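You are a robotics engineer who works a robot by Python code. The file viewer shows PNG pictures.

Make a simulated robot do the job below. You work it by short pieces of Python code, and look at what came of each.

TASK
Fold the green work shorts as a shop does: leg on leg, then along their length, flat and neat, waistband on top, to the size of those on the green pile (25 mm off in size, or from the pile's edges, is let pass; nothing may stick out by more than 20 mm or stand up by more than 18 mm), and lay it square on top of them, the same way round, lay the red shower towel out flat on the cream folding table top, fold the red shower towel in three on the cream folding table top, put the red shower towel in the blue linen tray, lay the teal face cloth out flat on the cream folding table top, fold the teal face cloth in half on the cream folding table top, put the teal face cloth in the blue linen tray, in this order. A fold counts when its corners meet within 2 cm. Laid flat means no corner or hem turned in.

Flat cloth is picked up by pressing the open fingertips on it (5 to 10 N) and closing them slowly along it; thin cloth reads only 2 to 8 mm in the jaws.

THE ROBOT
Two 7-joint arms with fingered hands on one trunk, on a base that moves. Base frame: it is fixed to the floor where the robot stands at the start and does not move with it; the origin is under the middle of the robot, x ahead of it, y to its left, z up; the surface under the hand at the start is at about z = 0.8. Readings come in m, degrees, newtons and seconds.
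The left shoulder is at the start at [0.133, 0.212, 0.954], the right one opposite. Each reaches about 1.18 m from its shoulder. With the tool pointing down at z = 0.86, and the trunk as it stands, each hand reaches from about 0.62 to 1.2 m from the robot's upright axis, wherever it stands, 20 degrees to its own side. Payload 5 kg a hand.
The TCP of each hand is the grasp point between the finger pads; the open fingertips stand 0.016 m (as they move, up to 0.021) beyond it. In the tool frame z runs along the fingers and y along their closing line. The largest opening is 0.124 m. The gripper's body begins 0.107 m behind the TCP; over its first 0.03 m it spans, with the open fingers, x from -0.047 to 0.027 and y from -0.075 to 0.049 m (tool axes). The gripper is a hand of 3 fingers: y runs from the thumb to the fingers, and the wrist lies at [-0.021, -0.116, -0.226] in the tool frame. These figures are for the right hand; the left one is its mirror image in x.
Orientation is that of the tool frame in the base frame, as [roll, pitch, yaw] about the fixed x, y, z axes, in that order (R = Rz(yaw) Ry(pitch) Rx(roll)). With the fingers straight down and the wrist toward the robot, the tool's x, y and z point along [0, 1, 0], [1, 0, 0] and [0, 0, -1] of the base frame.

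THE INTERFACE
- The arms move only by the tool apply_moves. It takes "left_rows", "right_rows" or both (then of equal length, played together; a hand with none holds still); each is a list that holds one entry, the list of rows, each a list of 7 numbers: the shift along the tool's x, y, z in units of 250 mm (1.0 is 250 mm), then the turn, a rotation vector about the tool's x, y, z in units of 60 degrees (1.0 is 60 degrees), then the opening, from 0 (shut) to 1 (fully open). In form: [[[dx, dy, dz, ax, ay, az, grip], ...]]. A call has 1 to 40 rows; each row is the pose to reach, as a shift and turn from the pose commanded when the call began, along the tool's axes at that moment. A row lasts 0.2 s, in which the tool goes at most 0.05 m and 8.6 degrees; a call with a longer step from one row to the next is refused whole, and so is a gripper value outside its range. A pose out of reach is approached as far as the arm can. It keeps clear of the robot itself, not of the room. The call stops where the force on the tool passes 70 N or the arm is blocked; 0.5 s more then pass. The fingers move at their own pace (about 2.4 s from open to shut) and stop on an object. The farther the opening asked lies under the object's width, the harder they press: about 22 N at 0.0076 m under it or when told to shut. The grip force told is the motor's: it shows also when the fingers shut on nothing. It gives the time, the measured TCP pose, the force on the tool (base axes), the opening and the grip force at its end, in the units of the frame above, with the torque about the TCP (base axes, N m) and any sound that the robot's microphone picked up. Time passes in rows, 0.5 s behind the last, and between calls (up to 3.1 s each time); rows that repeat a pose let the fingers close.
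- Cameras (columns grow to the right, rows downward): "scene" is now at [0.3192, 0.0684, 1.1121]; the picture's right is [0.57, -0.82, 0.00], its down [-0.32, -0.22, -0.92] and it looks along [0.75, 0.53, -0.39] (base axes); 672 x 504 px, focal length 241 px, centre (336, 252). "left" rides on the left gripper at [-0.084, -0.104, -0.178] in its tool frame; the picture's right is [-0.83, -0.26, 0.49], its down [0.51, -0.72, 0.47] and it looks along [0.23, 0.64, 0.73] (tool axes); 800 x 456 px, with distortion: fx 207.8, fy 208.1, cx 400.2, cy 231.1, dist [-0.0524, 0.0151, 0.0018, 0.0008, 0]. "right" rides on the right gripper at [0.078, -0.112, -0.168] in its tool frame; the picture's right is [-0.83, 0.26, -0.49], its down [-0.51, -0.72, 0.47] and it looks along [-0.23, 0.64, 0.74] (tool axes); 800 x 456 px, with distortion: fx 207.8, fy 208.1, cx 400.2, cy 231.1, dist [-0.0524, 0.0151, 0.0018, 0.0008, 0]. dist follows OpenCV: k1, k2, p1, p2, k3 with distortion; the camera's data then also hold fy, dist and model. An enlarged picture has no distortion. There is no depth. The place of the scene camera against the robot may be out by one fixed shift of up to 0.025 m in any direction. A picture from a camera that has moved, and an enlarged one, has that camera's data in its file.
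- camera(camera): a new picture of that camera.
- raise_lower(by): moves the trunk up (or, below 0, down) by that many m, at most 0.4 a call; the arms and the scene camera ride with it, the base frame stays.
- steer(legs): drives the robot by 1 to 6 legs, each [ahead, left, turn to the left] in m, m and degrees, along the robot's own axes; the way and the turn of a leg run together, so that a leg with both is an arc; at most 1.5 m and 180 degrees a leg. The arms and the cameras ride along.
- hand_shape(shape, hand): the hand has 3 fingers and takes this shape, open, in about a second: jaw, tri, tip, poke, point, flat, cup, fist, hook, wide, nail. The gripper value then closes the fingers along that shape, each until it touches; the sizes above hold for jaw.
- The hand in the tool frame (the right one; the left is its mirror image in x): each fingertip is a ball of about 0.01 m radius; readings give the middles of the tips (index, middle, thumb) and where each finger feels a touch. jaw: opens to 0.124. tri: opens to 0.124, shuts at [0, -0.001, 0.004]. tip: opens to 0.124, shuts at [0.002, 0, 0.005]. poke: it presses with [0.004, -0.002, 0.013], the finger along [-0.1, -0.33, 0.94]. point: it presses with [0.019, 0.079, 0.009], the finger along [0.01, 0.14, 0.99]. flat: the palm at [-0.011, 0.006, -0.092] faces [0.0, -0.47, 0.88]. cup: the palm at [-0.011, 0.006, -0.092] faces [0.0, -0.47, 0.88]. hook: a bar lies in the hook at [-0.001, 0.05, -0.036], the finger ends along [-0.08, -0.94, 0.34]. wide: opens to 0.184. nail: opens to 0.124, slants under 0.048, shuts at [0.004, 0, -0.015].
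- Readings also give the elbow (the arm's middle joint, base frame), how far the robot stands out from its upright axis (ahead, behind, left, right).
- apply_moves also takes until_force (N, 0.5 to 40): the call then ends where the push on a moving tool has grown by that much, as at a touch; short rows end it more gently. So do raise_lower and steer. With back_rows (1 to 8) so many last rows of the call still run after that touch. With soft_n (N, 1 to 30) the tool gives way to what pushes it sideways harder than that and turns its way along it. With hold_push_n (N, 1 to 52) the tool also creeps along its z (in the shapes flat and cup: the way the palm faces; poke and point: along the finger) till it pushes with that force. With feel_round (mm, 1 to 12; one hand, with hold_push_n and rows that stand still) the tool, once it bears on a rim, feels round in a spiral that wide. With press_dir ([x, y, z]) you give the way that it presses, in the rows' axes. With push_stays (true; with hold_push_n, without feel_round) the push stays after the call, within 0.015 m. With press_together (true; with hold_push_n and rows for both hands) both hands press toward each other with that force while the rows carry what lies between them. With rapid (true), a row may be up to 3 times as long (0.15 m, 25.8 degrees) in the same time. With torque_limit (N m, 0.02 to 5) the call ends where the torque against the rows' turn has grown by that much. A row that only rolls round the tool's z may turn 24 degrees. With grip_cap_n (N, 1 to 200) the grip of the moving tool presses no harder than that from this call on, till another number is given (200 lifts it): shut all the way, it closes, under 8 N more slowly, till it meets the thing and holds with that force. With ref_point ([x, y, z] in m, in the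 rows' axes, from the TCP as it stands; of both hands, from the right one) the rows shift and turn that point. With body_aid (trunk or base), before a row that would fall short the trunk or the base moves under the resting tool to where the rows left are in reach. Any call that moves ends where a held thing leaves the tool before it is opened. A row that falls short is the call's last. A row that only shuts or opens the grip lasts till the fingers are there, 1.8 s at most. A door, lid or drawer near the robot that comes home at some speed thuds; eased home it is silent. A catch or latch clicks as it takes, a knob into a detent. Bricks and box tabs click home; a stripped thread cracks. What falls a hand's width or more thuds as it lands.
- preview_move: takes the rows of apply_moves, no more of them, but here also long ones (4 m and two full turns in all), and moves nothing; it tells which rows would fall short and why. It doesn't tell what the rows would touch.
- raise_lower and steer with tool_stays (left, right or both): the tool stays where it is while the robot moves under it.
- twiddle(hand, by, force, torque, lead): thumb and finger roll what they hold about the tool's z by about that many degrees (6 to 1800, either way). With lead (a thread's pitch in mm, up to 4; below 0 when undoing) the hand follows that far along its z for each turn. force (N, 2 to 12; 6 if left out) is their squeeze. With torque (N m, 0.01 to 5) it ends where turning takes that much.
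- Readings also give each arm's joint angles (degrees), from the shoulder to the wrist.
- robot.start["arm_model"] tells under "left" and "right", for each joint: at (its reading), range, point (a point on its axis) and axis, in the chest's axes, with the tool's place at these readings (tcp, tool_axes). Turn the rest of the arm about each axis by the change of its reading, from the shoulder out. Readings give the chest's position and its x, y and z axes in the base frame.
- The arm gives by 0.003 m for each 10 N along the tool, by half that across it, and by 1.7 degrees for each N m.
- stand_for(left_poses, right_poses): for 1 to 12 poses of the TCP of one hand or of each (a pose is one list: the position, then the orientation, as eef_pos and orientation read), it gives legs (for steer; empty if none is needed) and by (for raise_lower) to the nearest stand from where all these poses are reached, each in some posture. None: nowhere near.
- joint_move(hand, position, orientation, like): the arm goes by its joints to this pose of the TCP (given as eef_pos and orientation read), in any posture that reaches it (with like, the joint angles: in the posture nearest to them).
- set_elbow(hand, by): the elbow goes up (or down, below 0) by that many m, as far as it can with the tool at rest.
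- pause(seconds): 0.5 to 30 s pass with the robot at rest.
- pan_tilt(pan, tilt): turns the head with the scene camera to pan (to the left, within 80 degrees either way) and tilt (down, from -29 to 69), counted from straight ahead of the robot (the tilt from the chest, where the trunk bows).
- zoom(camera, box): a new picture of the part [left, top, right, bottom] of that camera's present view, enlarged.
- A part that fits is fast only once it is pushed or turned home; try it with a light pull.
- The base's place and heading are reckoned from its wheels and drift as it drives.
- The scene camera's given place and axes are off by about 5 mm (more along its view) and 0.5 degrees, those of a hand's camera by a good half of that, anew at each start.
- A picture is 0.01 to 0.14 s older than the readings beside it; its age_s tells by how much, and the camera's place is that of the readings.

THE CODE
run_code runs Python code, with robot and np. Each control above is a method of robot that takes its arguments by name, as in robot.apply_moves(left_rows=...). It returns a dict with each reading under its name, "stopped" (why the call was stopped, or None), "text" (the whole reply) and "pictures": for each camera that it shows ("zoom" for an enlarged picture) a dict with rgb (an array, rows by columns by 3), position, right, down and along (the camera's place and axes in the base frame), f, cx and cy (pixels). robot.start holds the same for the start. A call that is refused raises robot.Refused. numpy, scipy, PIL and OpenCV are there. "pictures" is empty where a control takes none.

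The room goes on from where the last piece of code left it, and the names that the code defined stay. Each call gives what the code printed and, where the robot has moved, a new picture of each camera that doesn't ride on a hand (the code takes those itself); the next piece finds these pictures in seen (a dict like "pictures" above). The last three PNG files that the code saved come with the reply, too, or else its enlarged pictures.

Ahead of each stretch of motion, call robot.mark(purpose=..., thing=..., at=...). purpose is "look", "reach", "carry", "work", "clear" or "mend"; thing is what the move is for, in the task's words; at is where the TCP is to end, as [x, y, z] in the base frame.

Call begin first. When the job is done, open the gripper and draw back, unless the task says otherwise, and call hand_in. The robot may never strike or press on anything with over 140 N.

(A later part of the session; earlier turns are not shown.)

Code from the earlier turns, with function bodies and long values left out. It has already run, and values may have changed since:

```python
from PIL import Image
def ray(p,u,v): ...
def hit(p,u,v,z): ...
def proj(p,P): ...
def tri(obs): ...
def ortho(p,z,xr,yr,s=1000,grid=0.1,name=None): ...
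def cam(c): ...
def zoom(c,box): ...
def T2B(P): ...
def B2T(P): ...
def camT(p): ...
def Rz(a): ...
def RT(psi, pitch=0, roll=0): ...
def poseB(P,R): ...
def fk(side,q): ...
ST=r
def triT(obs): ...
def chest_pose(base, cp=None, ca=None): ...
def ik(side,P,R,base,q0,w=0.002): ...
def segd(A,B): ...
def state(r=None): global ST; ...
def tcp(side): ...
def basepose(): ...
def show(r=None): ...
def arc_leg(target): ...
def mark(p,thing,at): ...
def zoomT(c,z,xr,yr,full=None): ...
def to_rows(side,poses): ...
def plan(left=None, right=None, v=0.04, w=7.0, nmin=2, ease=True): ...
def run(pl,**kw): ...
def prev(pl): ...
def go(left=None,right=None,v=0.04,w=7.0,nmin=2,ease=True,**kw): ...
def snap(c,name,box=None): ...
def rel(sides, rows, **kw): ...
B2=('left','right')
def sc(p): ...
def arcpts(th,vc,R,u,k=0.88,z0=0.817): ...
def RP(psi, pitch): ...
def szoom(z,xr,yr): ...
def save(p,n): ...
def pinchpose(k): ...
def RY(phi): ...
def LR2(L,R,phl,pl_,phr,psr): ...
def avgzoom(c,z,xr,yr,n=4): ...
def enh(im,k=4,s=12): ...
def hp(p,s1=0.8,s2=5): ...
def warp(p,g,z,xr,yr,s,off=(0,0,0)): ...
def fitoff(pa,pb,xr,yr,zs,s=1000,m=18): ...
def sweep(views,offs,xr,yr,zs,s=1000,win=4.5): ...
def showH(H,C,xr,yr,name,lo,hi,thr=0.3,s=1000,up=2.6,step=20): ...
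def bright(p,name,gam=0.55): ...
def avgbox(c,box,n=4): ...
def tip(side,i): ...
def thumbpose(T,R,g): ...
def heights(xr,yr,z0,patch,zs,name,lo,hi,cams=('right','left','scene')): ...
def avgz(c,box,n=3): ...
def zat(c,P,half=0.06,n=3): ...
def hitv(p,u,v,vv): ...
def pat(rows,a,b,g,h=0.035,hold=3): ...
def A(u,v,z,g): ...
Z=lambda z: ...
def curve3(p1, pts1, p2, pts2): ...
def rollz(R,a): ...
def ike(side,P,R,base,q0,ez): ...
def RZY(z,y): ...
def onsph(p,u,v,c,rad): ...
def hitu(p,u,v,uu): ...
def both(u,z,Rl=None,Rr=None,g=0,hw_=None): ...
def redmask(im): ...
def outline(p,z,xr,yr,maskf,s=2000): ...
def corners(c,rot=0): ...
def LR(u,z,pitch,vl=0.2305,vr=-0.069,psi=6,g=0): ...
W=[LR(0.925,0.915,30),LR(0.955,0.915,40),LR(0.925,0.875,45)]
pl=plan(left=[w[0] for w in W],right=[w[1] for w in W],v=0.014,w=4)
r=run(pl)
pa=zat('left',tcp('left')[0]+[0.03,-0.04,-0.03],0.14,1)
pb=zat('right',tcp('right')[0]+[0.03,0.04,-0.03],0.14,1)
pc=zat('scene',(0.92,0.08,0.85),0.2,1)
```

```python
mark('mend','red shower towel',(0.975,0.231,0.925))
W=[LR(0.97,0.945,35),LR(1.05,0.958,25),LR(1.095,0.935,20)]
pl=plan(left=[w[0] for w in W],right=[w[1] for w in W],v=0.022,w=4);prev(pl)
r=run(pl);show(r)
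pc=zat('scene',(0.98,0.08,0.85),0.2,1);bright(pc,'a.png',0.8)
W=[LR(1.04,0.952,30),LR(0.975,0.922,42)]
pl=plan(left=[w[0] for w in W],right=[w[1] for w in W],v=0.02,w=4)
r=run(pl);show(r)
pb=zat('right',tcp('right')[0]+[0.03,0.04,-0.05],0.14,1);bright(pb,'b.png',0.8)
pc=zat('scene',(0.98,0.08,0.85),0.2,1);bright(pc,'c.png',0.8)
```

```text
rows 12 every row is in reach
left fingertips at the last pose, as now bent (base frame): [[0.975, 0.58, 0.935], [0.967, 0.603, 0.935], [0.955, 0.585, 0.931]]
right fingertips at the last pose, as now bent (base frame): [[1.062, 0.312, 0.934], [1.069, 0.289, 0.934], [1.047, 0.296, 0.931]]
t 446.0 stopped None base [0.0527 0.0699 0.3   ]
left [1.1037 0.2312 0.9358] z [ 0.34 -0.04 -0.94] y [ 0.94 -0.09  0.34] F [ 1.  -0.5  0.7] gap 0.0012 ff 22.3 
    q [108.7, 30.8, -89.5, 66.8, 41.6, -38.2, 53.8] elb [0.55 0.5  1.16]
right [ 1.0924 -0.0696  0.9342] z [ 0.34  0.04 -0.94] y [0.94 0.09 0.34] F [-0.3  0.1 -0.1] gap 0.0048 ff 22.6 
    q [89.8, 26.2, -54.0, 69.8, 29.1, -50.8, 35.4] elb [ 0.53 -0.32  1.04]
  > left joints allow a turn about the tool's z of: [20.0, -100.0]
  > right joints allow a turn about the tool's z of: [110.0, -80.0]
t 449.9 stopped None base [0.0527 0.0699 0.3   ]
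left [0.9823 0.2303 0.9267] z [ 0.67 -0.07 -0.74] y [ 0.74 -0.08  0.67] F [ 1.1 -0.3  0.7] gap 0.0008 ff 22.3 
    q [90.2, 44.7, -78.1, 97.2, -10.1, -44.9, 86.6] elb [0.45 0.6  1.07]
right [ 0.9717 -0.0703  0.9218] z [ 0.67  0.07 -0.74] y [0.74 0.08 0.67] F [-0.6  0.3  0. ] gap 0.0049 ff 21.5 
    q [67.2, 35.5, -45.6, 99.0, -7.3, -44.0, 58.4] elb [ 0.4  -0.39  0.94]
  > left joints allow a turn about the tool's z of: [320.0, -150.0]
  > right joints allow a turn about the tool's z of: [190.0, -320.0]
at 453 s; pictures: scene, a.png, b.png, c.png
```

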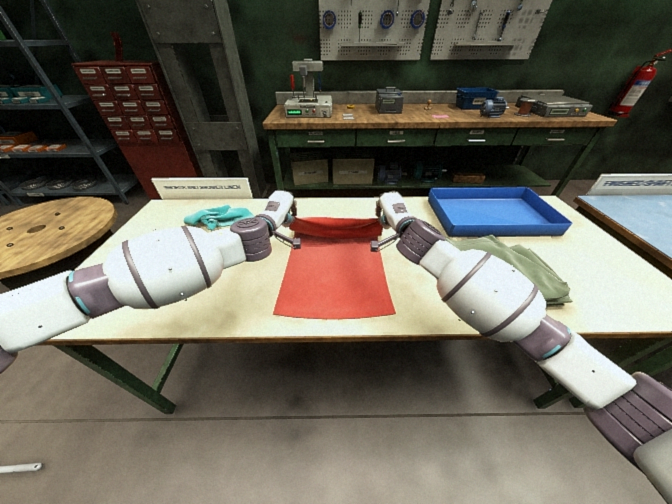

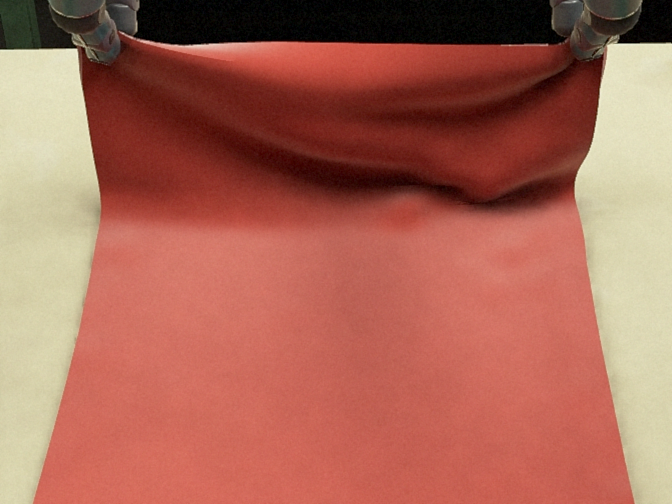

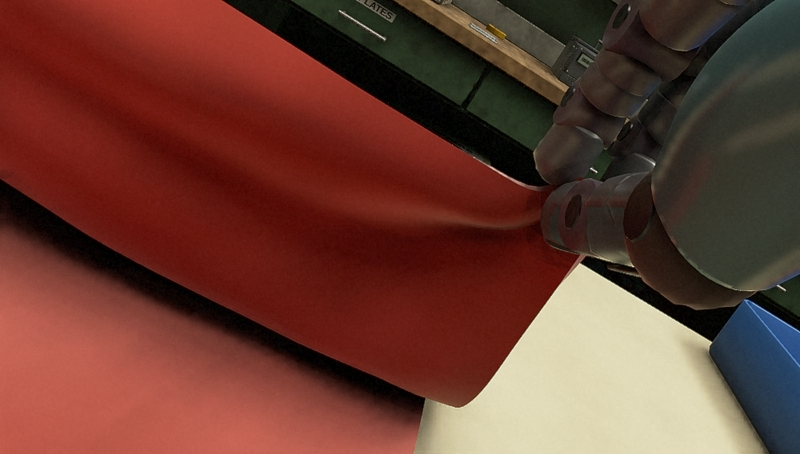

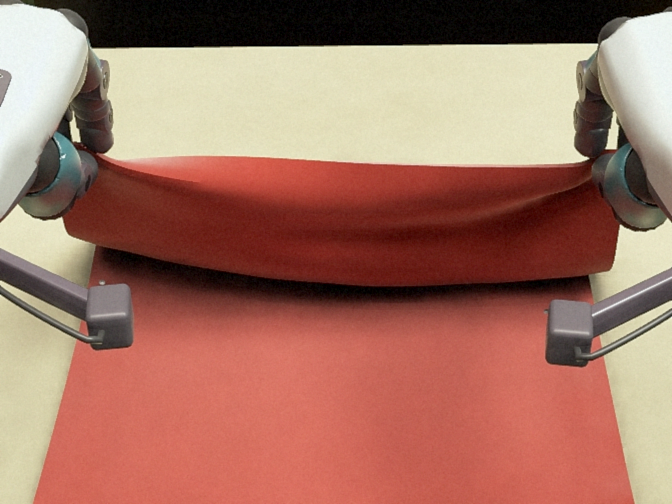

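```python
pa=zat('left',tcp('left')[0]+[0.03,-0.04,-0.05],0.14,1);bright(pa,'a.png',0.8)
print('R belly',tri([(pb,462,406),(pc,610,270)]),'R top',tri([(pb,583,255),(pc,618,215)]))
print('R base edge vanish',hit(pb,425,400,0.804),hit(pc,590,275,0.804),'L',hit(pc,97,247,0.804))
print(tcp('right')[0],pb['position'])
```

```text
R belly (array([ 1.0175, -0.0922,  0.8087]), [0.0014, 0.0014]) R top (array([ 0.9301, -0.0693,  0.9155]), [0.0033, 0.0033])
R base edge vanish [ 1.0181 -0.0768  0.804 ] [ 1.0168 -0.081   0.804 ] L [1.0443 0.2363 0.804 ]
[ 0.9717 -0.0703  0.9218] [ 0.7886 -0.0161  0.958 ]
at 457 s; pictures: a.png
```

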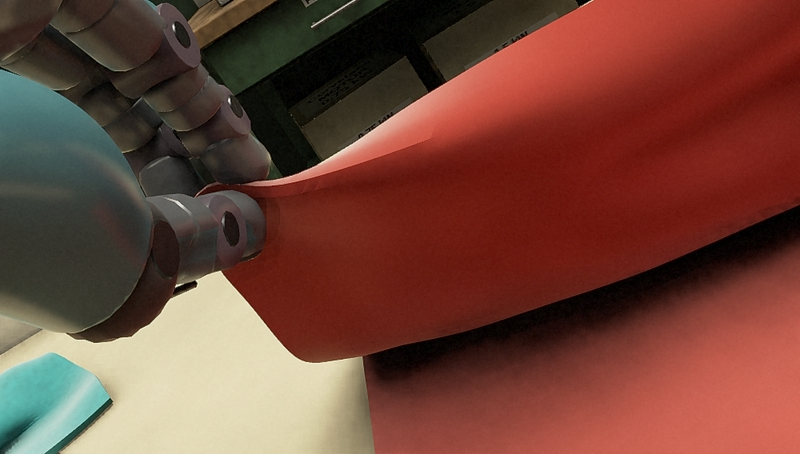

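```python
mark('work','red shower towel',(0.91,0.231,0.84))
W=[LR(0.932,0.882,44),LR(0.903,0.838,45)]
pl=plan(left=[w[0] for w in W],right=[w[1] for w in W],v=0.016,w=4);prev(pl)
r=run(pl);show(r)
pa=zat('left',tcp('left')[0]+[0.03,-0.04,-0.01],0.14,1);bright(pa,'a.png',0.8)
pb=zat('right',tcp('right')[0]+[0.03,0.04,-0.01],0.14,1);bright(pb,'b.png',0.8)
pc=zat('scene',(0.95,0.08,0.82),0.2,1);bright(pc,'c.png',0.8)
```

```text
rows 9 every row is in reach
left fingertips at the last pose, as now bent (base frame): [[0.793, 0.516, 0.844], [0.785, 0.538, 0.843], [0.777, 0.52, 0.832]]
right fingertips at the last pose, as now bent (base frame): [[0.879, 0.25, 0.844], [0.886, 0.227, 0.842], [0.867, 0.235, 0.833]]
t 460.3 stopped None base [0.0527 0.0699 0.3   ]
left [0.9103 0.2308 0.841 ] z [ 0.7  -0.08 -0.71] y [ 0.71 -0.08  0.7 ] F [ 0.9 -0.1  0.6] gap 0.0 ff 21.7 
    q [78.9, 47.1, -77.5, 102.4, -27.3, -47.9, 96.7] elb [0.4  0.61 1.02]
right [ 0.9005 -0.0684  0.8378] z [ 0.7   0.08 -0.71] y [0.7  0.08 0.71] F [-0.5  0.1  0. ] gap 0.0049 ff 21.7 
    q [53.5, 35.8, -42.6, 103.9, -23.9, -40.2, 67.4] elb [ 0.32 -0.4   0.88]
  > left joints allow a turn about the tool's z of: [310.0, -200.0]
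  > right joints allow a turn about the tool's z of: [190.0, -310.0]
at 464 s; pictures: scene, a.png, b.png, c.png
```

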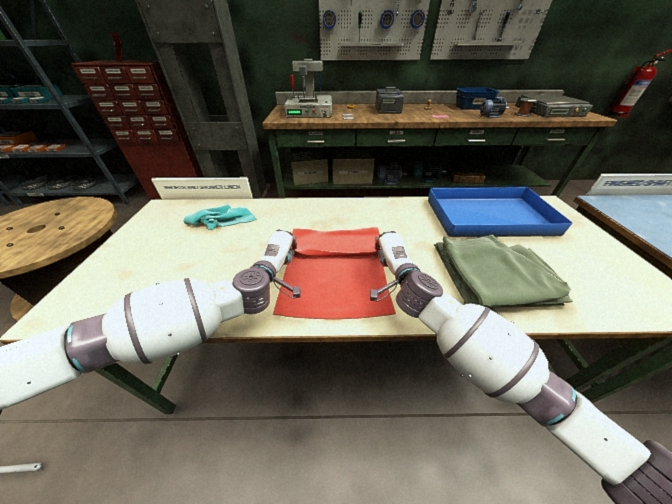

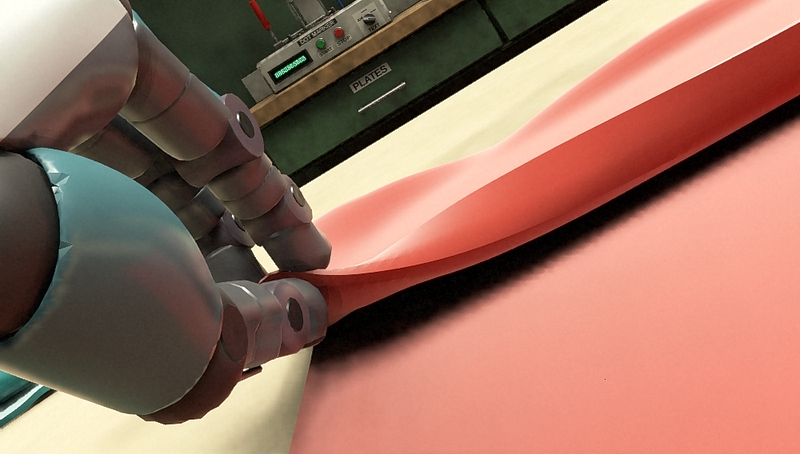

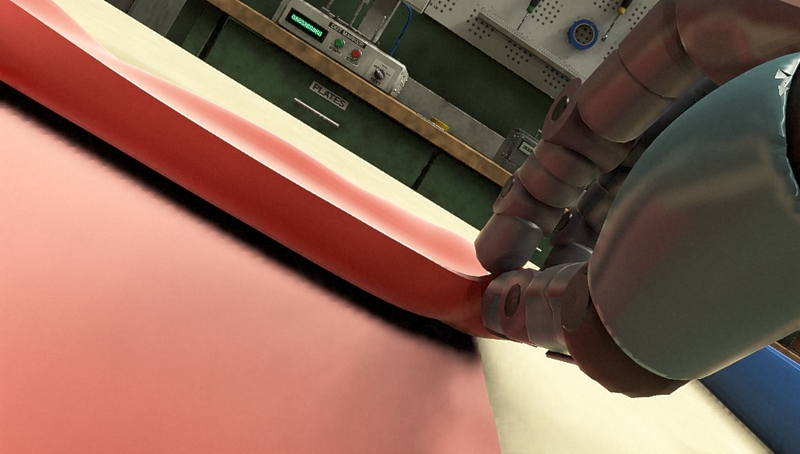

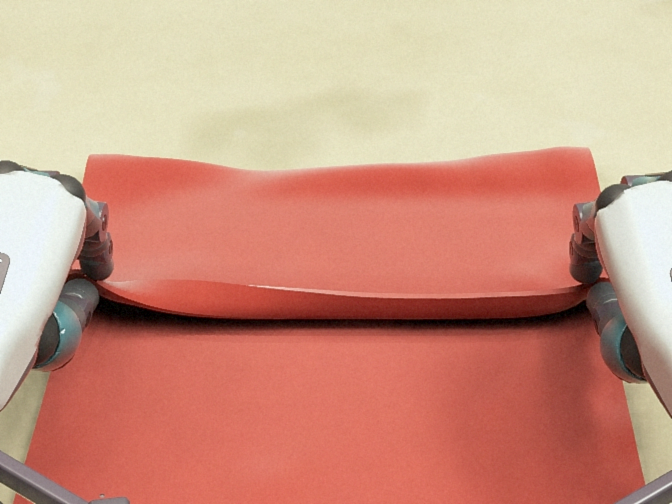

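```python
for z in(0.818,0.826): print(z,[hit(pc,u,v,z).round(3) for u,v in[(90,155),(270,171),(420,162),(587,148)]])
print([hit(pc,u,v,0.838).round(3) for u,v in[(250,286),(400,296),(540,292)]])
```

```text
0.818 [array([1.049, 0.24 , 0.818]), array([1.032, 0.123, 0.818]), array([1.043, 0.027, 0.818]), array([ 1.058, -0.083,  0.818])]
0.826 [array([1.038, 0.238, 0.826]), array([1.022, 0.122, 0.826]), array([1.032, 0.027, 0.826]), array([ 1.047, -0.081,  0.826])]
[array([0.899, 0.128, 0.838]), array([0.891, 0.044, 0.838]), array([ 0.895, -0.034,  0.838])]
at 464 s; pictures: none, as the robot has not moved
```

```python
mark('clear','red shower towel',(0.85,0.231,0.885))
wp={}
for s,sg in(('left',-1),('right',1)):
    T=tip(s,2);R1=RT(6*sg,45);R2=RT(6*sg,36);R3=RT(8*sg,20)
    wp[s]=[thumbpose(T+[-0.004,0,-0.004],R1,0.12),thumbpose(T+[-0.02,0,-0.006],R1,0.16),thumbpose(T+[-0.05,0,-0.006],R2,0.16),thumbpose(T+[-0.075,0,0.012],R2,0.22),thumbpose(T+[-0.095,0,0.05],R3,0.28)]
pl=plan(left=wp['left'],right=wp['right'],v=0.011,w=4);print(len(pl['left']))
r=run(pl);show(r)
pa=zat('left',(0.90,0.20,0.81),0.10,1);bright(pa,'a.png',0.8)
pb=zat('right',(0.90,-0.04,0.81),0.10,1);bright(pb,'b.png',0.8)
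pc=zat('scene',(0.93,0.08,0.82),0.2,1);bright(pc,'c.png',0.8)
```

```text
13
t 467.9 stopped None base [0.0527 0.0699 0.3   ]
left [0.8352 0.2276 0.8947] z [ 0.34 -0.05 -0.94] y [ 0.93 -0.13  0.35] F [0.9 0.1 0.9] gap 0.0346 ff 0.0 
    q [93.8, 52.6, -81.9, 114.9, 19.0, -57.8, 72.0] elb [0.41 0.64 1.11]
right [ 0.8249 -0.0652  0.8946] z [ 0.34  0.05 -0.94] y [0.93 0.13 0.35] F [-0.1  0.   0.1] gap 0.0341 ff 0.1 
    q [66.0, 43.2, -47.0, 116.7, 16.5, -66.8, 50.2] elb [ 0.37 -0.45  0.96]
  > left joints allow a turn about the tool's z of: [50.0, -110.0]
  > right joints allow a turn about the tool's z of: [120.0, -230.0]
at 468 s; pictures: scene, a.png, b.png, c.png
```

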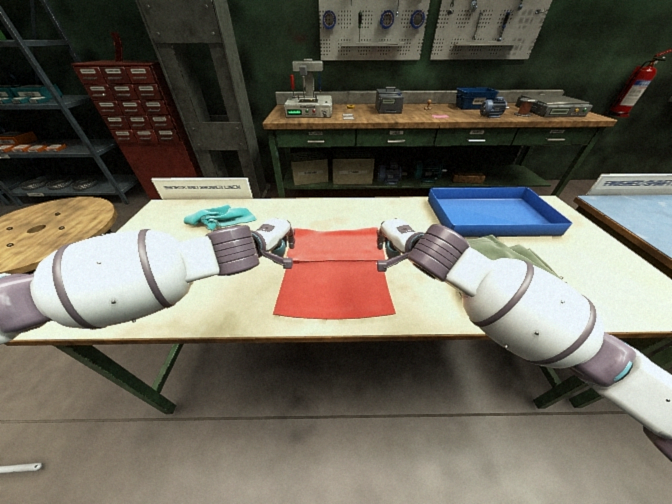

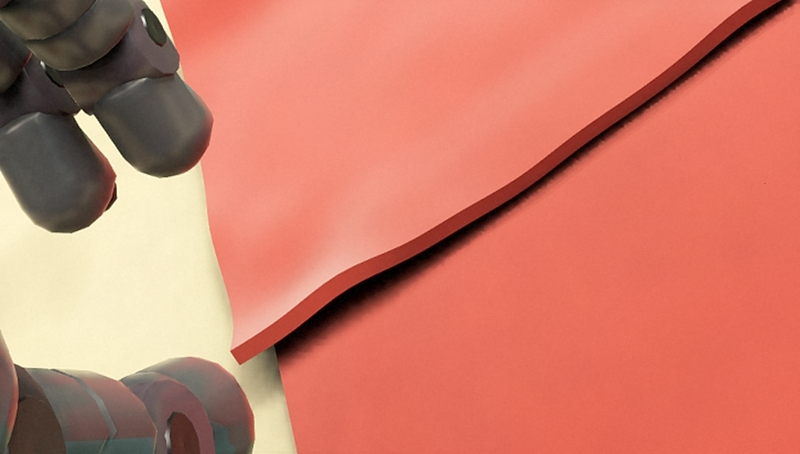

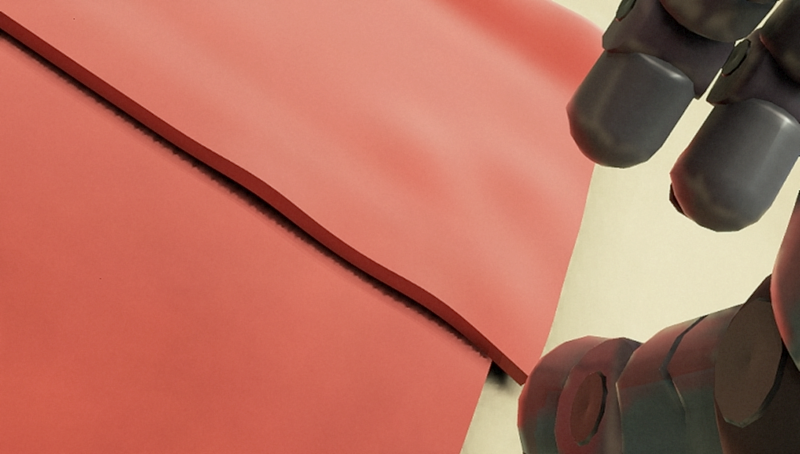

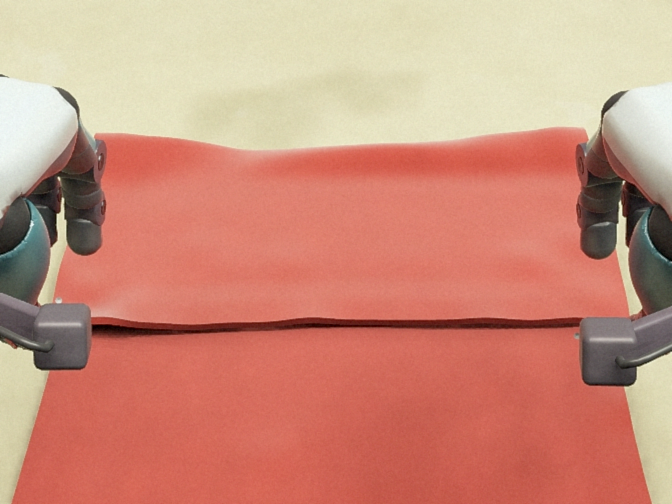

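```python
print('L corner',hit(pa,240,364,0.809).round(4),hit(pa,240,364,0.815).round(4),'base edge',hit(pa,276,350,0.804).round(4))
print('R corner',hit(pb,522,384,0.805).round(4),'base edge',hit(pb,490,362,0.804).round(4))
print([hit(pc,u,v,0.809).round(3) for u,v in[(100,318),(200,324),(330,319),(440,321),(570,319)]])
pa2=zat('left',(0.70,0.22,0.804),0.08,1);pb2=zat('right',(0.70,-0.06,0.804),0.08,1)
ortho(pa2,0.804,(0.64,0.77),(0.15,0.28),s=4000,grid=0.02,name='a.png');ortho(pb2,0.804,(0.64,0.77),(-0.13,0.0),s=4000,grid=0.02,name='b.png')
cl=outline(pa2,0.804,(0.64,0.77),(0.15,0.28),redmask);cr=outline(pb2,0.804,(0.64,0.77),(-0.13,0.0),redmask);print(corners(cl),corners(cr))
p=szoom(0.803,(0.58,1.15),(-0.2,0.35));ortho(p,0.806,(0.58,1.15),(-0.2,0.35),s=1400,grid=0.05,name='c.png');pT=p
```

```text
L corner [0.8909 0.2521 0.809 ] [0.8847 0.2492 0.815 ] base edge [0.8932 0.2438 0.804 ]
R corner [ 0.8809 -0.0853  0.805 ] base edge [ 0.8823 -0.0759  0.804 ]
[array([0.884, 0.216, 0.809]), array([0.879, 0.158, 0.809]), array([0.884, 0.083, 0.809]), array([0.883, 0.02 , 0.809]), array([ 0.885, -0.055,  0.809])]
{'FL': array([0.77 , 0.249]), 'FR': array([0.77  , 0.1505]), 'NL': array([0.728, 0.251]), 'NR': array([0.6965, 0.1505])} {'FL': array([0.77, 0.  ]), 'FR': array([ 0.77 , -0.078]), 'NL': array([0.687, 0.   ]), 'NR': array([ 0.712 , -0.0815])}
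at 468 s; pictures: a.png, b.png, c.png
```

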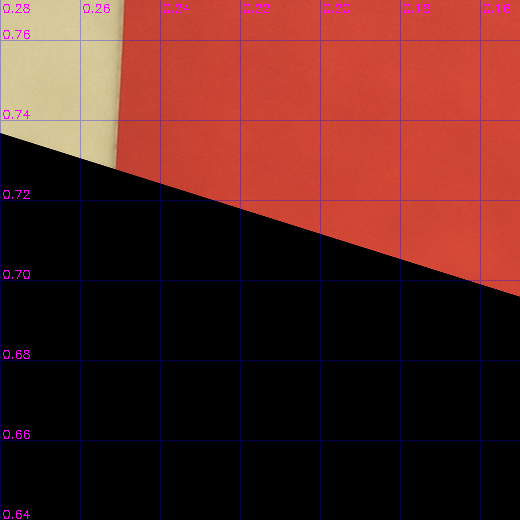

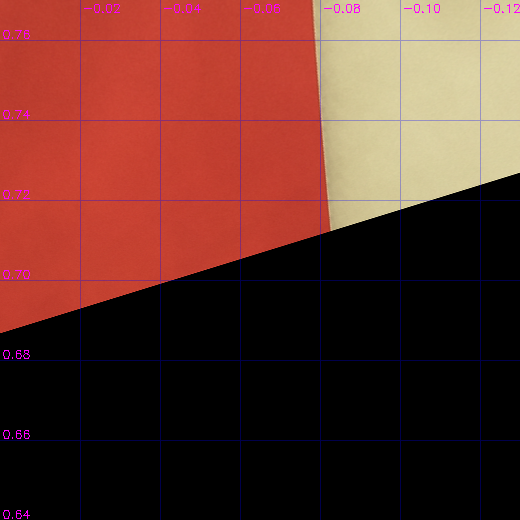

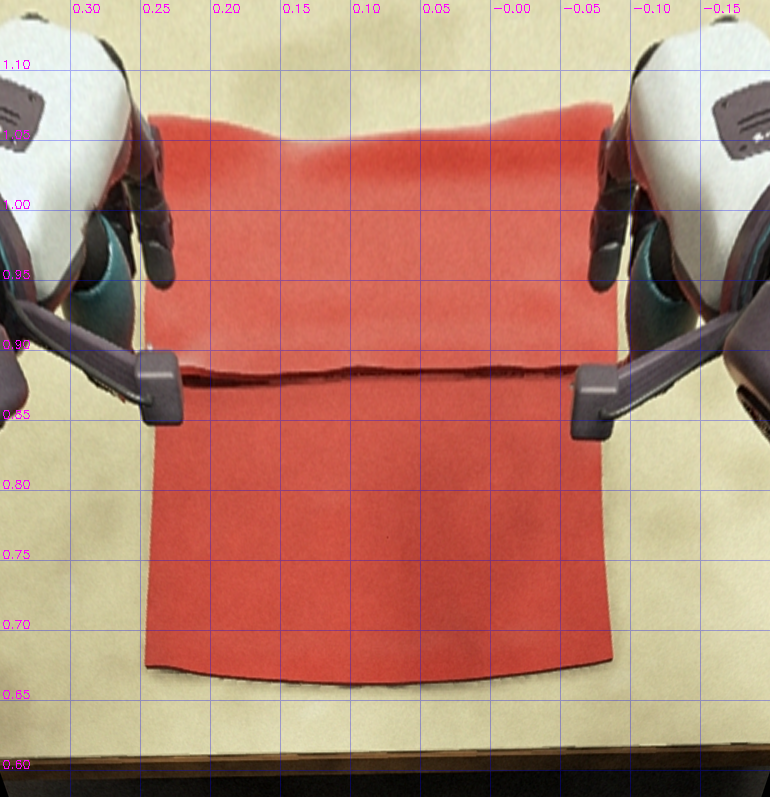

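```python
mark('work','red shower towel',(0.925,0.226,0.83))
g=0.28;Rl=RT(-8,18);Rr=RT(8,18)
Tl=np.array([0.910,0.228,0.827]);Tr=np.array([0.903,-0.064,0.824])
r=go(left=[thumbpose(Tl+[-0.015,0,0.03],Rl,g),thumbpose(Tl,Rl,g)],right=[thumbpose(Tr+[-0.015,0,0.03],Rr,g),thumbpose(Tr,Rr,g)],v=0.03);show(r)
for s in B2:
    r=rel([s],[((0,0,-0.002*i),g) for i in range(1,8)],until_force=0.8);print(s,r['stopped'],tip(s,2).round(4),B2T(r[s+'_force']).round(1))
```

```text
t 469.5 stopped None base [0.0527 0.0699 0.3   ]
left [0.9356 0.2237 0.8387] z [ 0.31 -0.05 -0.95] y [ 0.94 -0.13  0.31] F [1.1 0.  0.9] gap 0.0347 ff 0.0 
    q [94.6, 43.7, -83.7, 95.2, 23.1, -48.0, 67.0] elb [0.46 0.59 1.09]
right [ 0.9289 -0.0601  0.8356] z [ 0.3   0.04 -0.95] y [0.94 0.14 0.31] F [-0.3 -0.1 -0.1] gap 0.0341 ff 0.0 
    q [70.9, 35.3, -49.7, 96.4, 19.0, -57.2, 43.4] elb [ 0.42 -0.39  0.95]
  > left joints allow a turn about the tool's z of: [40.0, -140.0]
  > right joints allow a turn about the tool's z of: [160.0, -200.0]
left stopped in row 4 (left hand): the force on the tool changed by as much as was asked; the commanded pose now lies on the row's line, as far along as the tool got [0.9097 0.2283 0.8218] [-0.1  0.1  0.6]
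right stopped in row 5 (right hand): the force on the tool changed by as much as was asked; the commanded pose now lies on the row's line, as far along as the tool got [ 0.9032 -0.0641  0.8182] [ 0.1 -0.3  0.5]
at 472 s; pictures: scene
```

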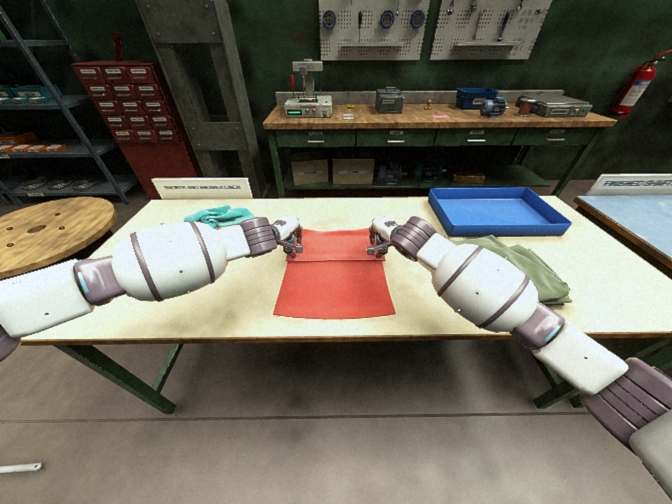

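```python
pa0=zat('left',(0.89,0.215,0.81),0.06,1);pb0=zat('right',(0.885,-0.05,0.81),0.06,1)
r=rel(B2,{'left':[((-0.003*i,-0.0005*i,-0.0008),g) for i in range(1,5)],'right':[((-0.003*i,0.0005*i,-0.0004),g) for i in range(1,5)]});show(r)
pa=zat('left',(0.89,0.215,0.81),0.06,1);pb=zat('right',(0.885,-0.05,0.81),0.06,1)
a=np.hstack([ortho(x,0.807,(0.83,0.93),(0.17,0.27),s=4000,grid=0.01) for x in(pa0,pa)]);b=np.hstack([ortho(x,0.807,(0.83,0.93),(-0.11,-0.01),s=4000,grid=0.01) for x in(pb0,pb)])
Image.fromarray(np.vstack([a,b])).save('a.png');bright(pa,'b.png',0.8);bright(pb,'c.png',0.8)
```

```text
t 473.6 stopped None base [0.0527 0.0699 0.3   ]
left [0.9233 0.2222 0.8332] z [ 0.31 -0.05 -0.95] y [ 0.94 -0.13  0.31] F [0.8 0.  1.1] gap 0.0349 ff 0.0 
    q [93.4, 44.3, -83.2, 97.0, 21.5, -48.9, 67.9] elb [0.46 0.59 1.08]
right [ 0.9169 -0.0585  0.8295] z [ 0.31  0.04 -0.95] y [0.94 0.14 0.31] F [0.8 0.2 0.8] gap 0.0336 ff 0.0 
    q [69.5, 35.7, -49.4, 98.1, 17.8, -57.7, 44.2] elb [ 0.41 -0.4   0.95]
  > left joints allow a turn about the tool's z of: [40.0, -140.0]
  > right joints allow a turn about the tool's z of: [150.0, -210.0]
at 474 s; pictures: scene, a.png, b.png, c.png
```

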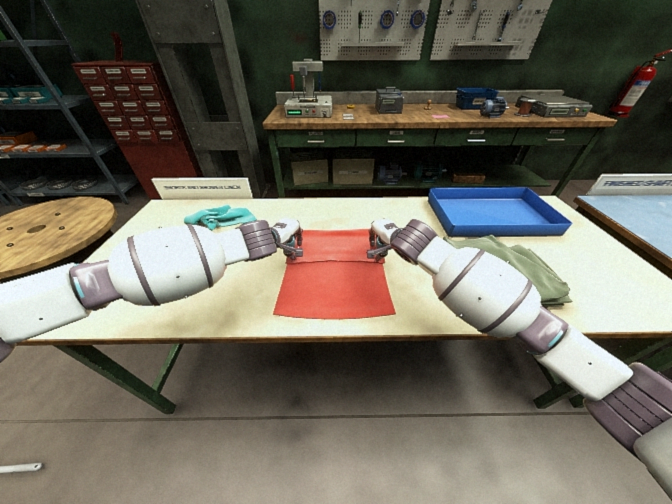

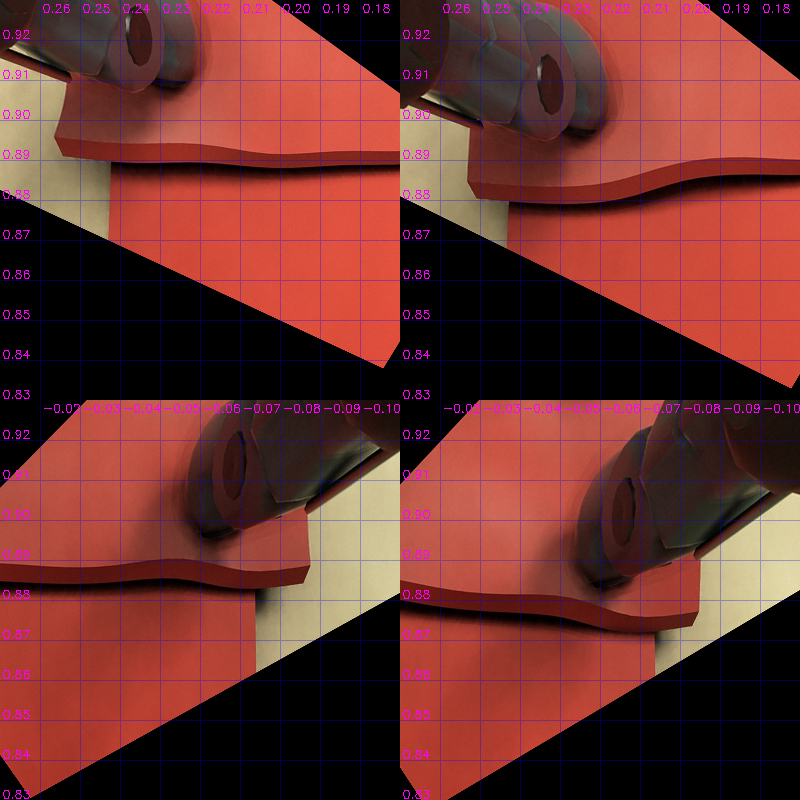

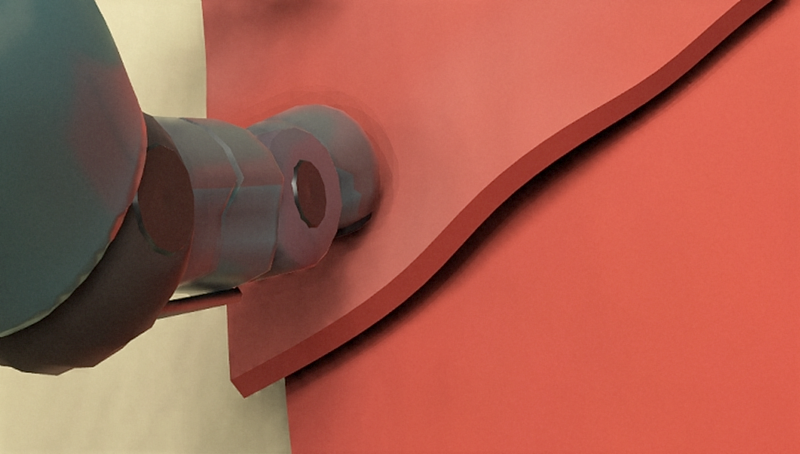

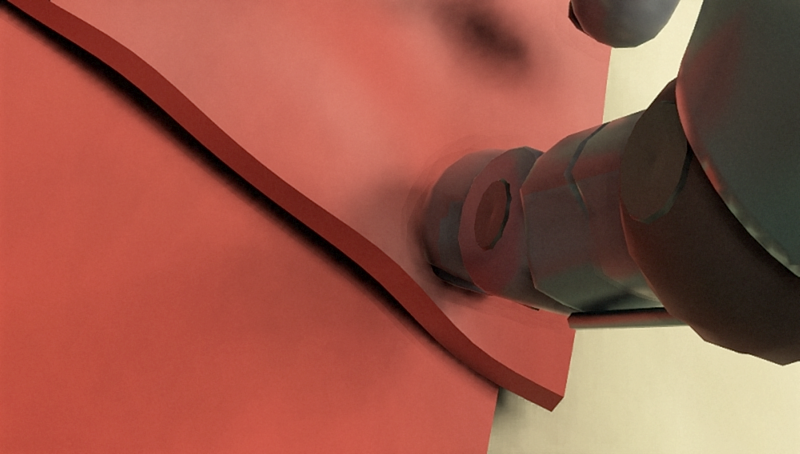

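```python
mark('reach','red shower towel',(0.693,0.235,0.86))
g=0.28;Rl=RT(-3,3);Rr=RT(3,3)
PL,PR=tcp('left')[0],tcp('right')[0]
pl=plan(left=[(PL+[-0.003,0,0.012],None,g),(PL+[-0.03,0,0.045],None,g),((0.75,0.235,0.885),Rl,g),((0.70,0.236,0.862),Rl,g)],
        right=[(PR+[-0.003,0,0.012],None,g),(PR+[-0.03,0,0.045],None,g),((0.745,-0.067,0.882),Rr,g),((0.694,-0.067,0.86),Rr,g)],v=0.035)
prev(pl)
prev(plan(left=[((0.70,0.236,0.82),Rl,g)],right=[((0.692,-0.067,0.815),Rr,g)]))
```

```text
rows 9 every row is in reach
left fingertips at the last pose, as now bent (base frame): [[0.61, 0.455, 0.858], [0.603, 0.478, 0.858], [0.554, 0.448, 0.856]]
right fingertips at the last pose, as now bent (base frame): [[0.698, 0.188, 0.856], [0.707, 0.166, 0.856], [0.65, 0.158, 0.854]]
rows 8 every row is in reach
left fingertips at the last pose, as now bent (base frame): [[0.61, 0.455, 0.816], [0.603, 0.478, 0.816], [0.554, 0.448, 0.814]]
right fingertips at the last pose, as now bent (base frame): [[0.696, 0.187, 0.811], [0.705, 0.165, 0.811], [0.648, 0.158, 0.809]]
at 474 s; pictures: scene
```

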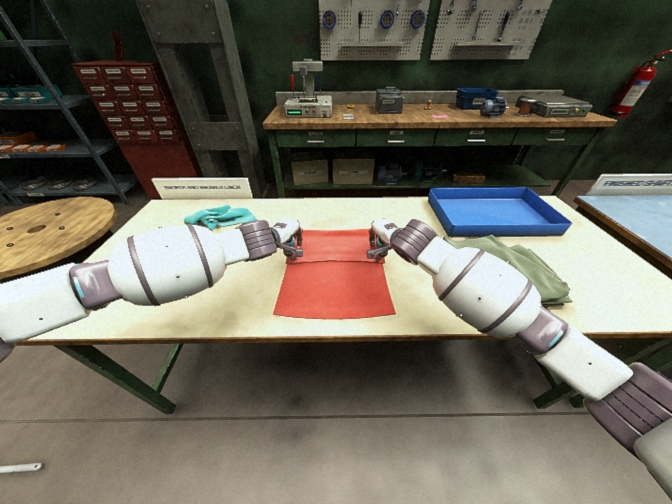

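```python
r=run(pl);show(r)
pa2=zat('left',(0.70,0.22,0.804),0.08,1);pb2=zat('right',(0.70,-0.06,0.804),0.08,1)
a=ortho(pa2,0.804,(0.64,0.77),(0.15,0.28),s=3000,grid=0.02);b=ortho(pb2,0.804,(0.64,0.77),(-0.13,0.0),s=3000,grid=0.02);Image.fromarray(np.hstack([a,b])).save('a.png')
cl=outline(pa2,0.804,(0.64,0.77),(0.15,0.28),redmask);cr=outline(pb2,0.804,(0.64,0.77),(-0.13,0.0),redmask);print(corners(cl),corners(cr))
p=szoom(0.803,(0.58,1.15),(-0.2,0.35));ortho(p,0.808,(0.58,1.15),(-0.2,0.35),s=1400,grid=0.05,name='c.png');pT=p
```

```text
t 475.9 stopped None base [0.0527 0.0699 0.3   ]
left [0.6998 0.2354 0.8619] z [ 0.06 -0.01 -1.  ] y [ 1.   -0.05  0.06] F [ 0.   0.1 -0.2] gap 0.0366 ff 0.0 
    q [94.2, 56.7, -84.5, 127.0, 32.7, -72.4, 74.5] elb [0.39 0.67 1.12]
right [ 0.6939 -0.0669  0.8593] z [ 0.05  0.   -1.  ] y [1.   0.05 0.05] F [ 0.3 -0.  -0.2] gap 0.0356 ff 0.0 
    q [62.8, 45.6, -47.9, 127.7, 25.3, -86.4, 56.1] elb [ 0.35 -0.46  0.96]
  > left joints allow a turn about the tool's z of: [240.0, -100.0]
  > right joints allow a turn about the tool's z of: [40.0, -240.0]
{'FL': array([0.77 , 0.236]), 'FR': array([0.714 , 0.1505]), 'NL': array([0.6865, 0.2495]), 'NR': array([0.676 , 0.1505])} {'FL': array([0.7195, 0.    ]), 'FR': array([ 0.7695, -0.063 ]), 'NL': array([0.6695, 0.    ]), 'NR': array([ 0.68 , -0.077])}
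at 476 s; pictures: scene, a.png, c.png
```

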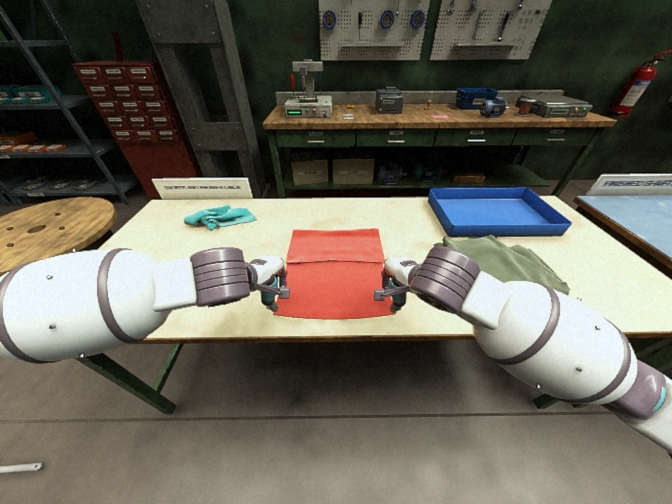

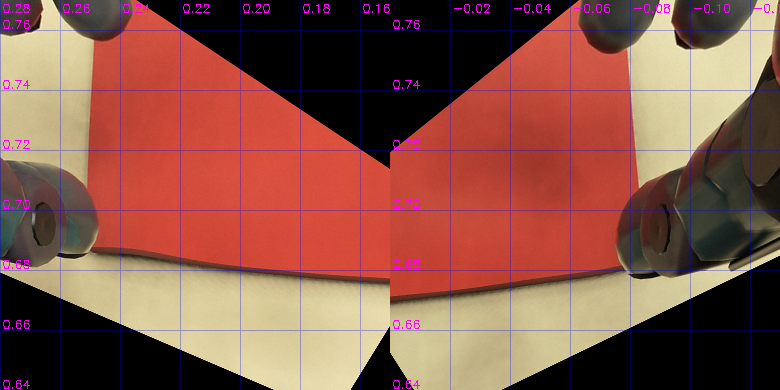

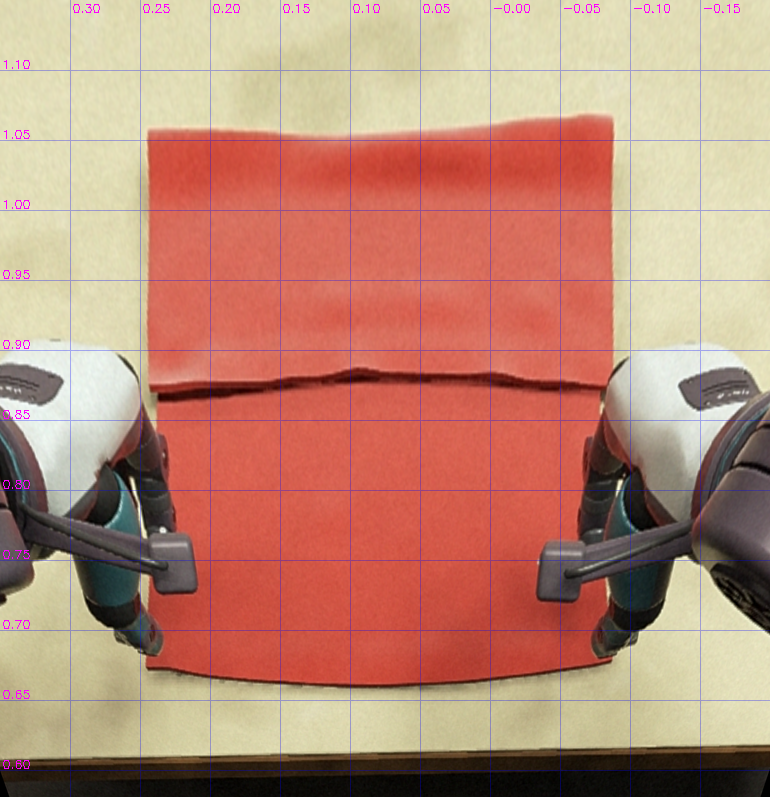

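```python
g=0.28;Rl=RT(-5,6);Rr=RT(5,6)
Pl=np.array([0.7015,0.230,0.823]);Pr=np.array([0.6955,-0.0625,0.82])
mark('reach','red shower towel',Pl)
r=go(left=[(Pl,Rl,g)],right=[(Pr,Rr,g)],v=0.02);show(r)
r=rel(B2,[((0,0,0),g)]*5,hold_push_n=5);show(r)
pa=zat('left',Pl,0.06,1);pb=zat('right',Pr,0.06,1);Image.fromarray(np.vstack([pa['rgb'],pb['rgb']])).save('a.png')
```

```text
t 477.2 stopped None base [0.0527 0.0699 0.3   ]
left [0.7019 0.2308 0.8227] z [ 0.1  -0.01 -0.99] y [ 0.99 -0.09  0.1 ] F [-0.2  0.2  0. ] gap 0.0366 ff 0.0 
    q [91.1, 56.2, -86.9, 125.4, 25.2, -68.1, 75.6] elb [0.39 0.66 1.1 ]
right [ 0.6954 -0.0625  0.8202] z [ 0.1   0.   -0.99] y [0.99 0.09 0.1 ] F [ 0.1 -0.1  0. ] gap 0.0356 ff 0.1 
    q [59.1, 46.0, -49.7, 126.2, 19.7, -79.7, 55.3] elb [ 0.33 -0.46  0.94]
  > left joints allow a turn about the tool's z of: [240.0, -100.0]
  > right joints allow a turn about the tool's z of: [50.0, -240.0]
t 478.7 stopped None base [0.0527 0.0699 0.3   ]
left [0.702  0.2303 0.8197] z [ 0.1  -0.01 -1.  ] y [ 0.99 -0.09  0.1 ] F [0.3 0.1 3.7] gap 0.0362 ff 0.2 
    q [90.7, 56.0, -86.9, 125.1, 25.1, -67.9, 75.5] elb [0.38 0.66 1.1 ]
right [ 0.6959 -0.062   0.8176] z [ 0.1   0.01 -1.  ] y [0.99 0.09 0.1 ] F [-0.3 -0.1  5.7] gap 0.0342 ff 0.0 
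    q [59.0, 45.8, -49.7, 125.9, 19.7, -79.4, 55.2] elb [ 0.33 -0.46  0.94]
  > left_mean force: [-0.46, 0.11, 3.1]
  > left_touch: [-, -, [-0.0047, -0.0307, 0.0164]]
  > right_mean force: [-0.16, -0.31, 3.46]
  > right_touch: [-, -, [0.0042, -0.0327, 0.0158]]
  > left joints allow a turn about the tool's z of: [240.0, -100.0]
  > right joints allow a turn about the tool's z of: [50.0, -240.0]
at 479 s; pictures: scene, a.png
```

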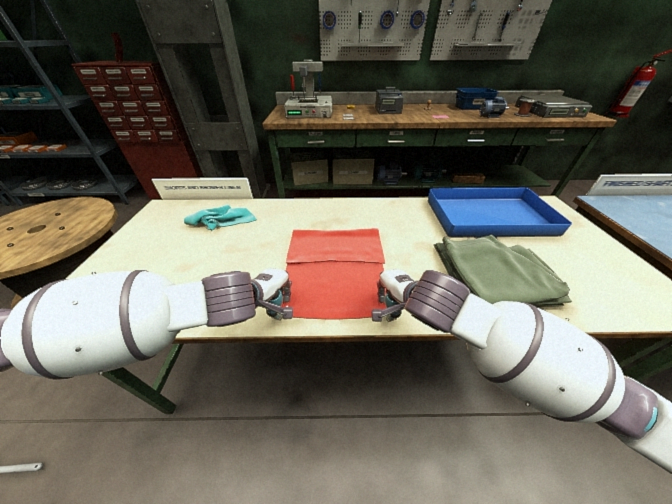

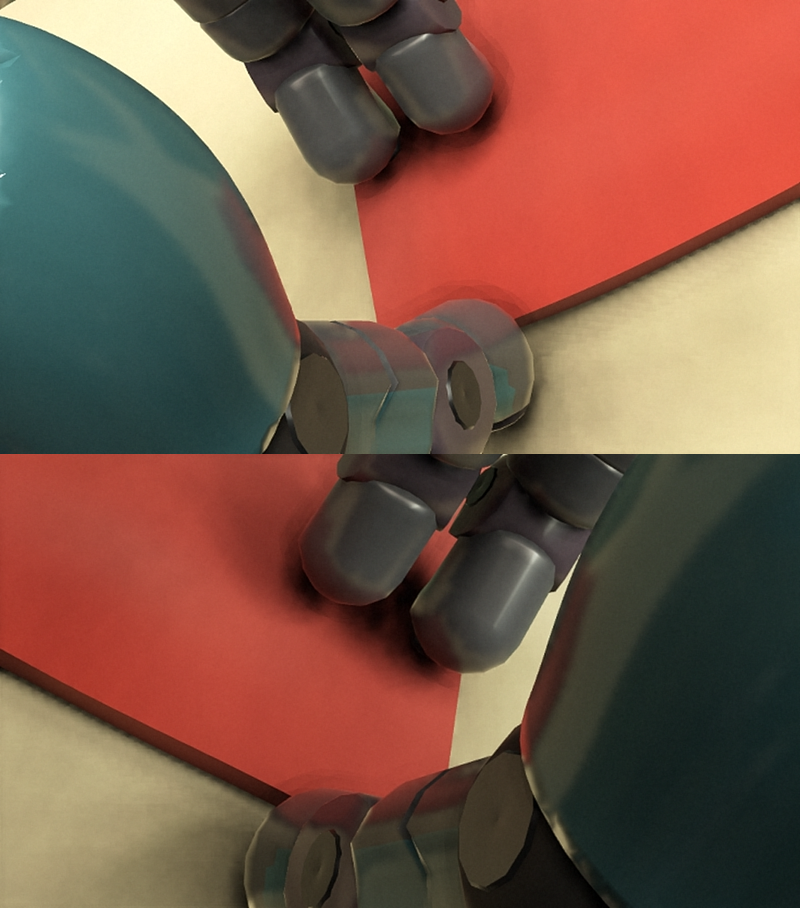

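```python
mark('work','red shower towel',tcp('left')[0]+[0.012,0,0])
n=7;pl={}
for s,sg in(('left',-1),('right',1)):
    P=tcp(s)[0];R1=RT(5*sg,2)
    pl[s]=[(P,R1,0.28)]*2+[(P+[0.012*i/n,0,0],R1,0.28*(1-i/n)) for i in range(1,n+1)]+[(P+[0.012,0,0],R1,0.0)]*2
r=run(pl,hold_push_n=5);show(r)
pa=zat('left',tcp('left')[0],0.06,1);pb=zat('right',tcp('right')[0],0.06,1);Image.fromarray(np.vstack([pa['rgb'],pb['rgb']])).save('a.png')
```

```text
t 481.4 stopped None base [0.0527 0.0699 0.3   ]
left [0.7123 0.23   0.8179] z [ 0.04 -0.   -1.  ] y [ 1.   -0.09  0.04] F [-2.5 -1.6  6.1] gap 0.0086 ff 22.0 
    q [92.0, 54.6, -86.3, 122.1, 31.0, -68.0, 72.3] elb [0.4  0.65 1.1 ]
right [ 0.707  -0.0614  0.8166] z [ 0.04  0.01 -1.  ] y [1.   0.09 0.04] F [-1.6  1.2  6.1] gap 0.0089 ff 21.7 
    q [60.8, 44.4, -49.1, 122.9, 24.1, -80.9, 53.3] elb [ 0.34 -0.45  0.94]
  > left_mean force: [-1.86, -1.38, 5.63]
  > right_mean force: [-2.2, 0.36, 6.78]
  > left joints allow a turn about the tool's z of: [230.0, -100.0]
  > right joints allow a turn about the tool's z of: [50.0, -230.0]
at 481 s; pictures: scene, a.png
```

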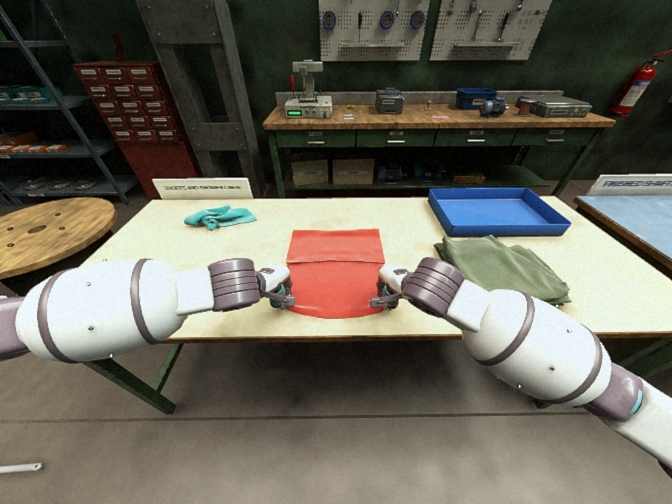

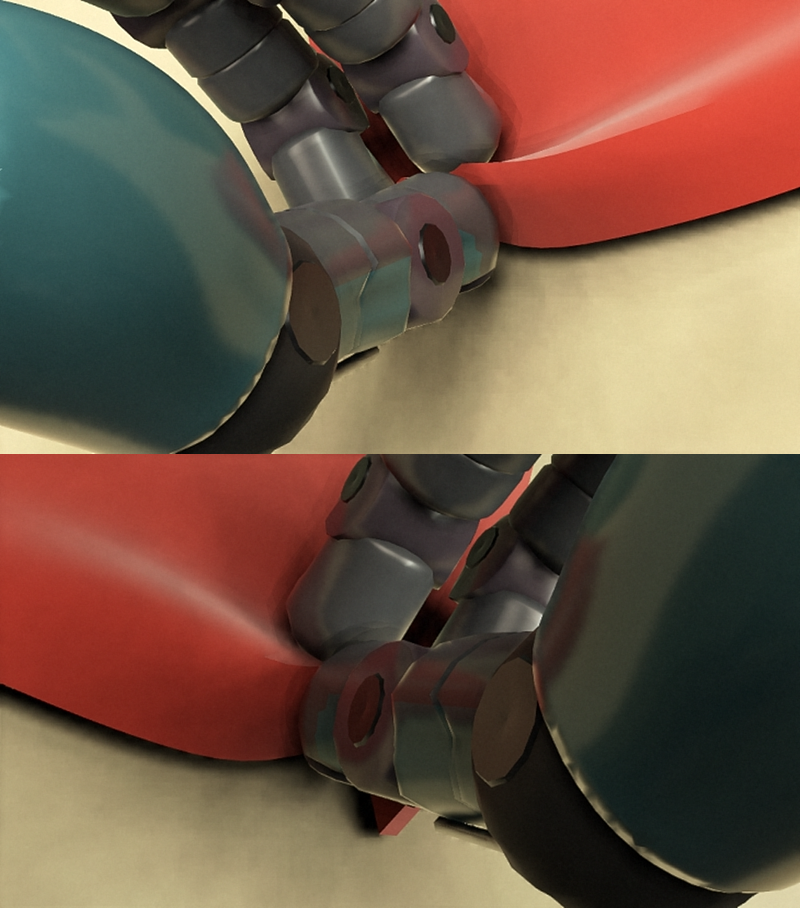

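```python
def LR(u,z,pitch,vl=0.2325,vr=-0.0645,psi=10,g=0,du=(0.006,0.002)): return ((u+du[0],vl,z+0.002),RT(-psi,pitch),g),((u+du[1],vr,z),RT(psi,pitch),g)
mark('work','red shower towel',(0.945,0.2325,0.924))
W=[LR(0.722,0.86,0,0.231,-0.063,7),LR(0.79,0.924,-8)]
pl=plan(left=[w[0] for w in W],right=[w[1] for w in W],v=0.02,w=4);prev(pl)
for s,i in(('left',0),('right',1)):
  for pitch in(-25,-35):
    w=LR(1.01,0.855,pitch)[i];q,err,ang,pts=ik(s,w[0],w[1],np.array([0.203,0.07,0.3]),np.array(ST[s+'_joint angles']),0.02);print(s,pitch,q.round(),round(err,4),pts[3].round(2))
```

```text
rows 9 every row is in reach
left fingertips at the last pose, as now bent (base frame): [[0.689, 0.48, 0.916], [0.68, 0.504, 0.919], [0.668, 0.484, 0.922]]
right fingertips at the last pose, as now bent (base frame): [[0.775, 0.217, 0.915], [0.785, 0.194, 0.916], [0.764, 0.202, 0.921]]
left -25 [100.  36. -77.  81.  69. -81.  34.] 0.0 [0.67 0.53 1.11]
left -35 [100.  30. -74.  72.  72. -89.  29.] 0.0 [0.69 0.5  1.11]
right -25 [ 82.  27. -47.  82.  48. -97.  27.] 0.0 [ 0.65 -0.33  1.  ]
right -35 [  85.   22.  -47.   73.   50. -104.   23.] 0.0 [ 0.67 -0.3   1.01]
at 481 s; pictures: scene
```

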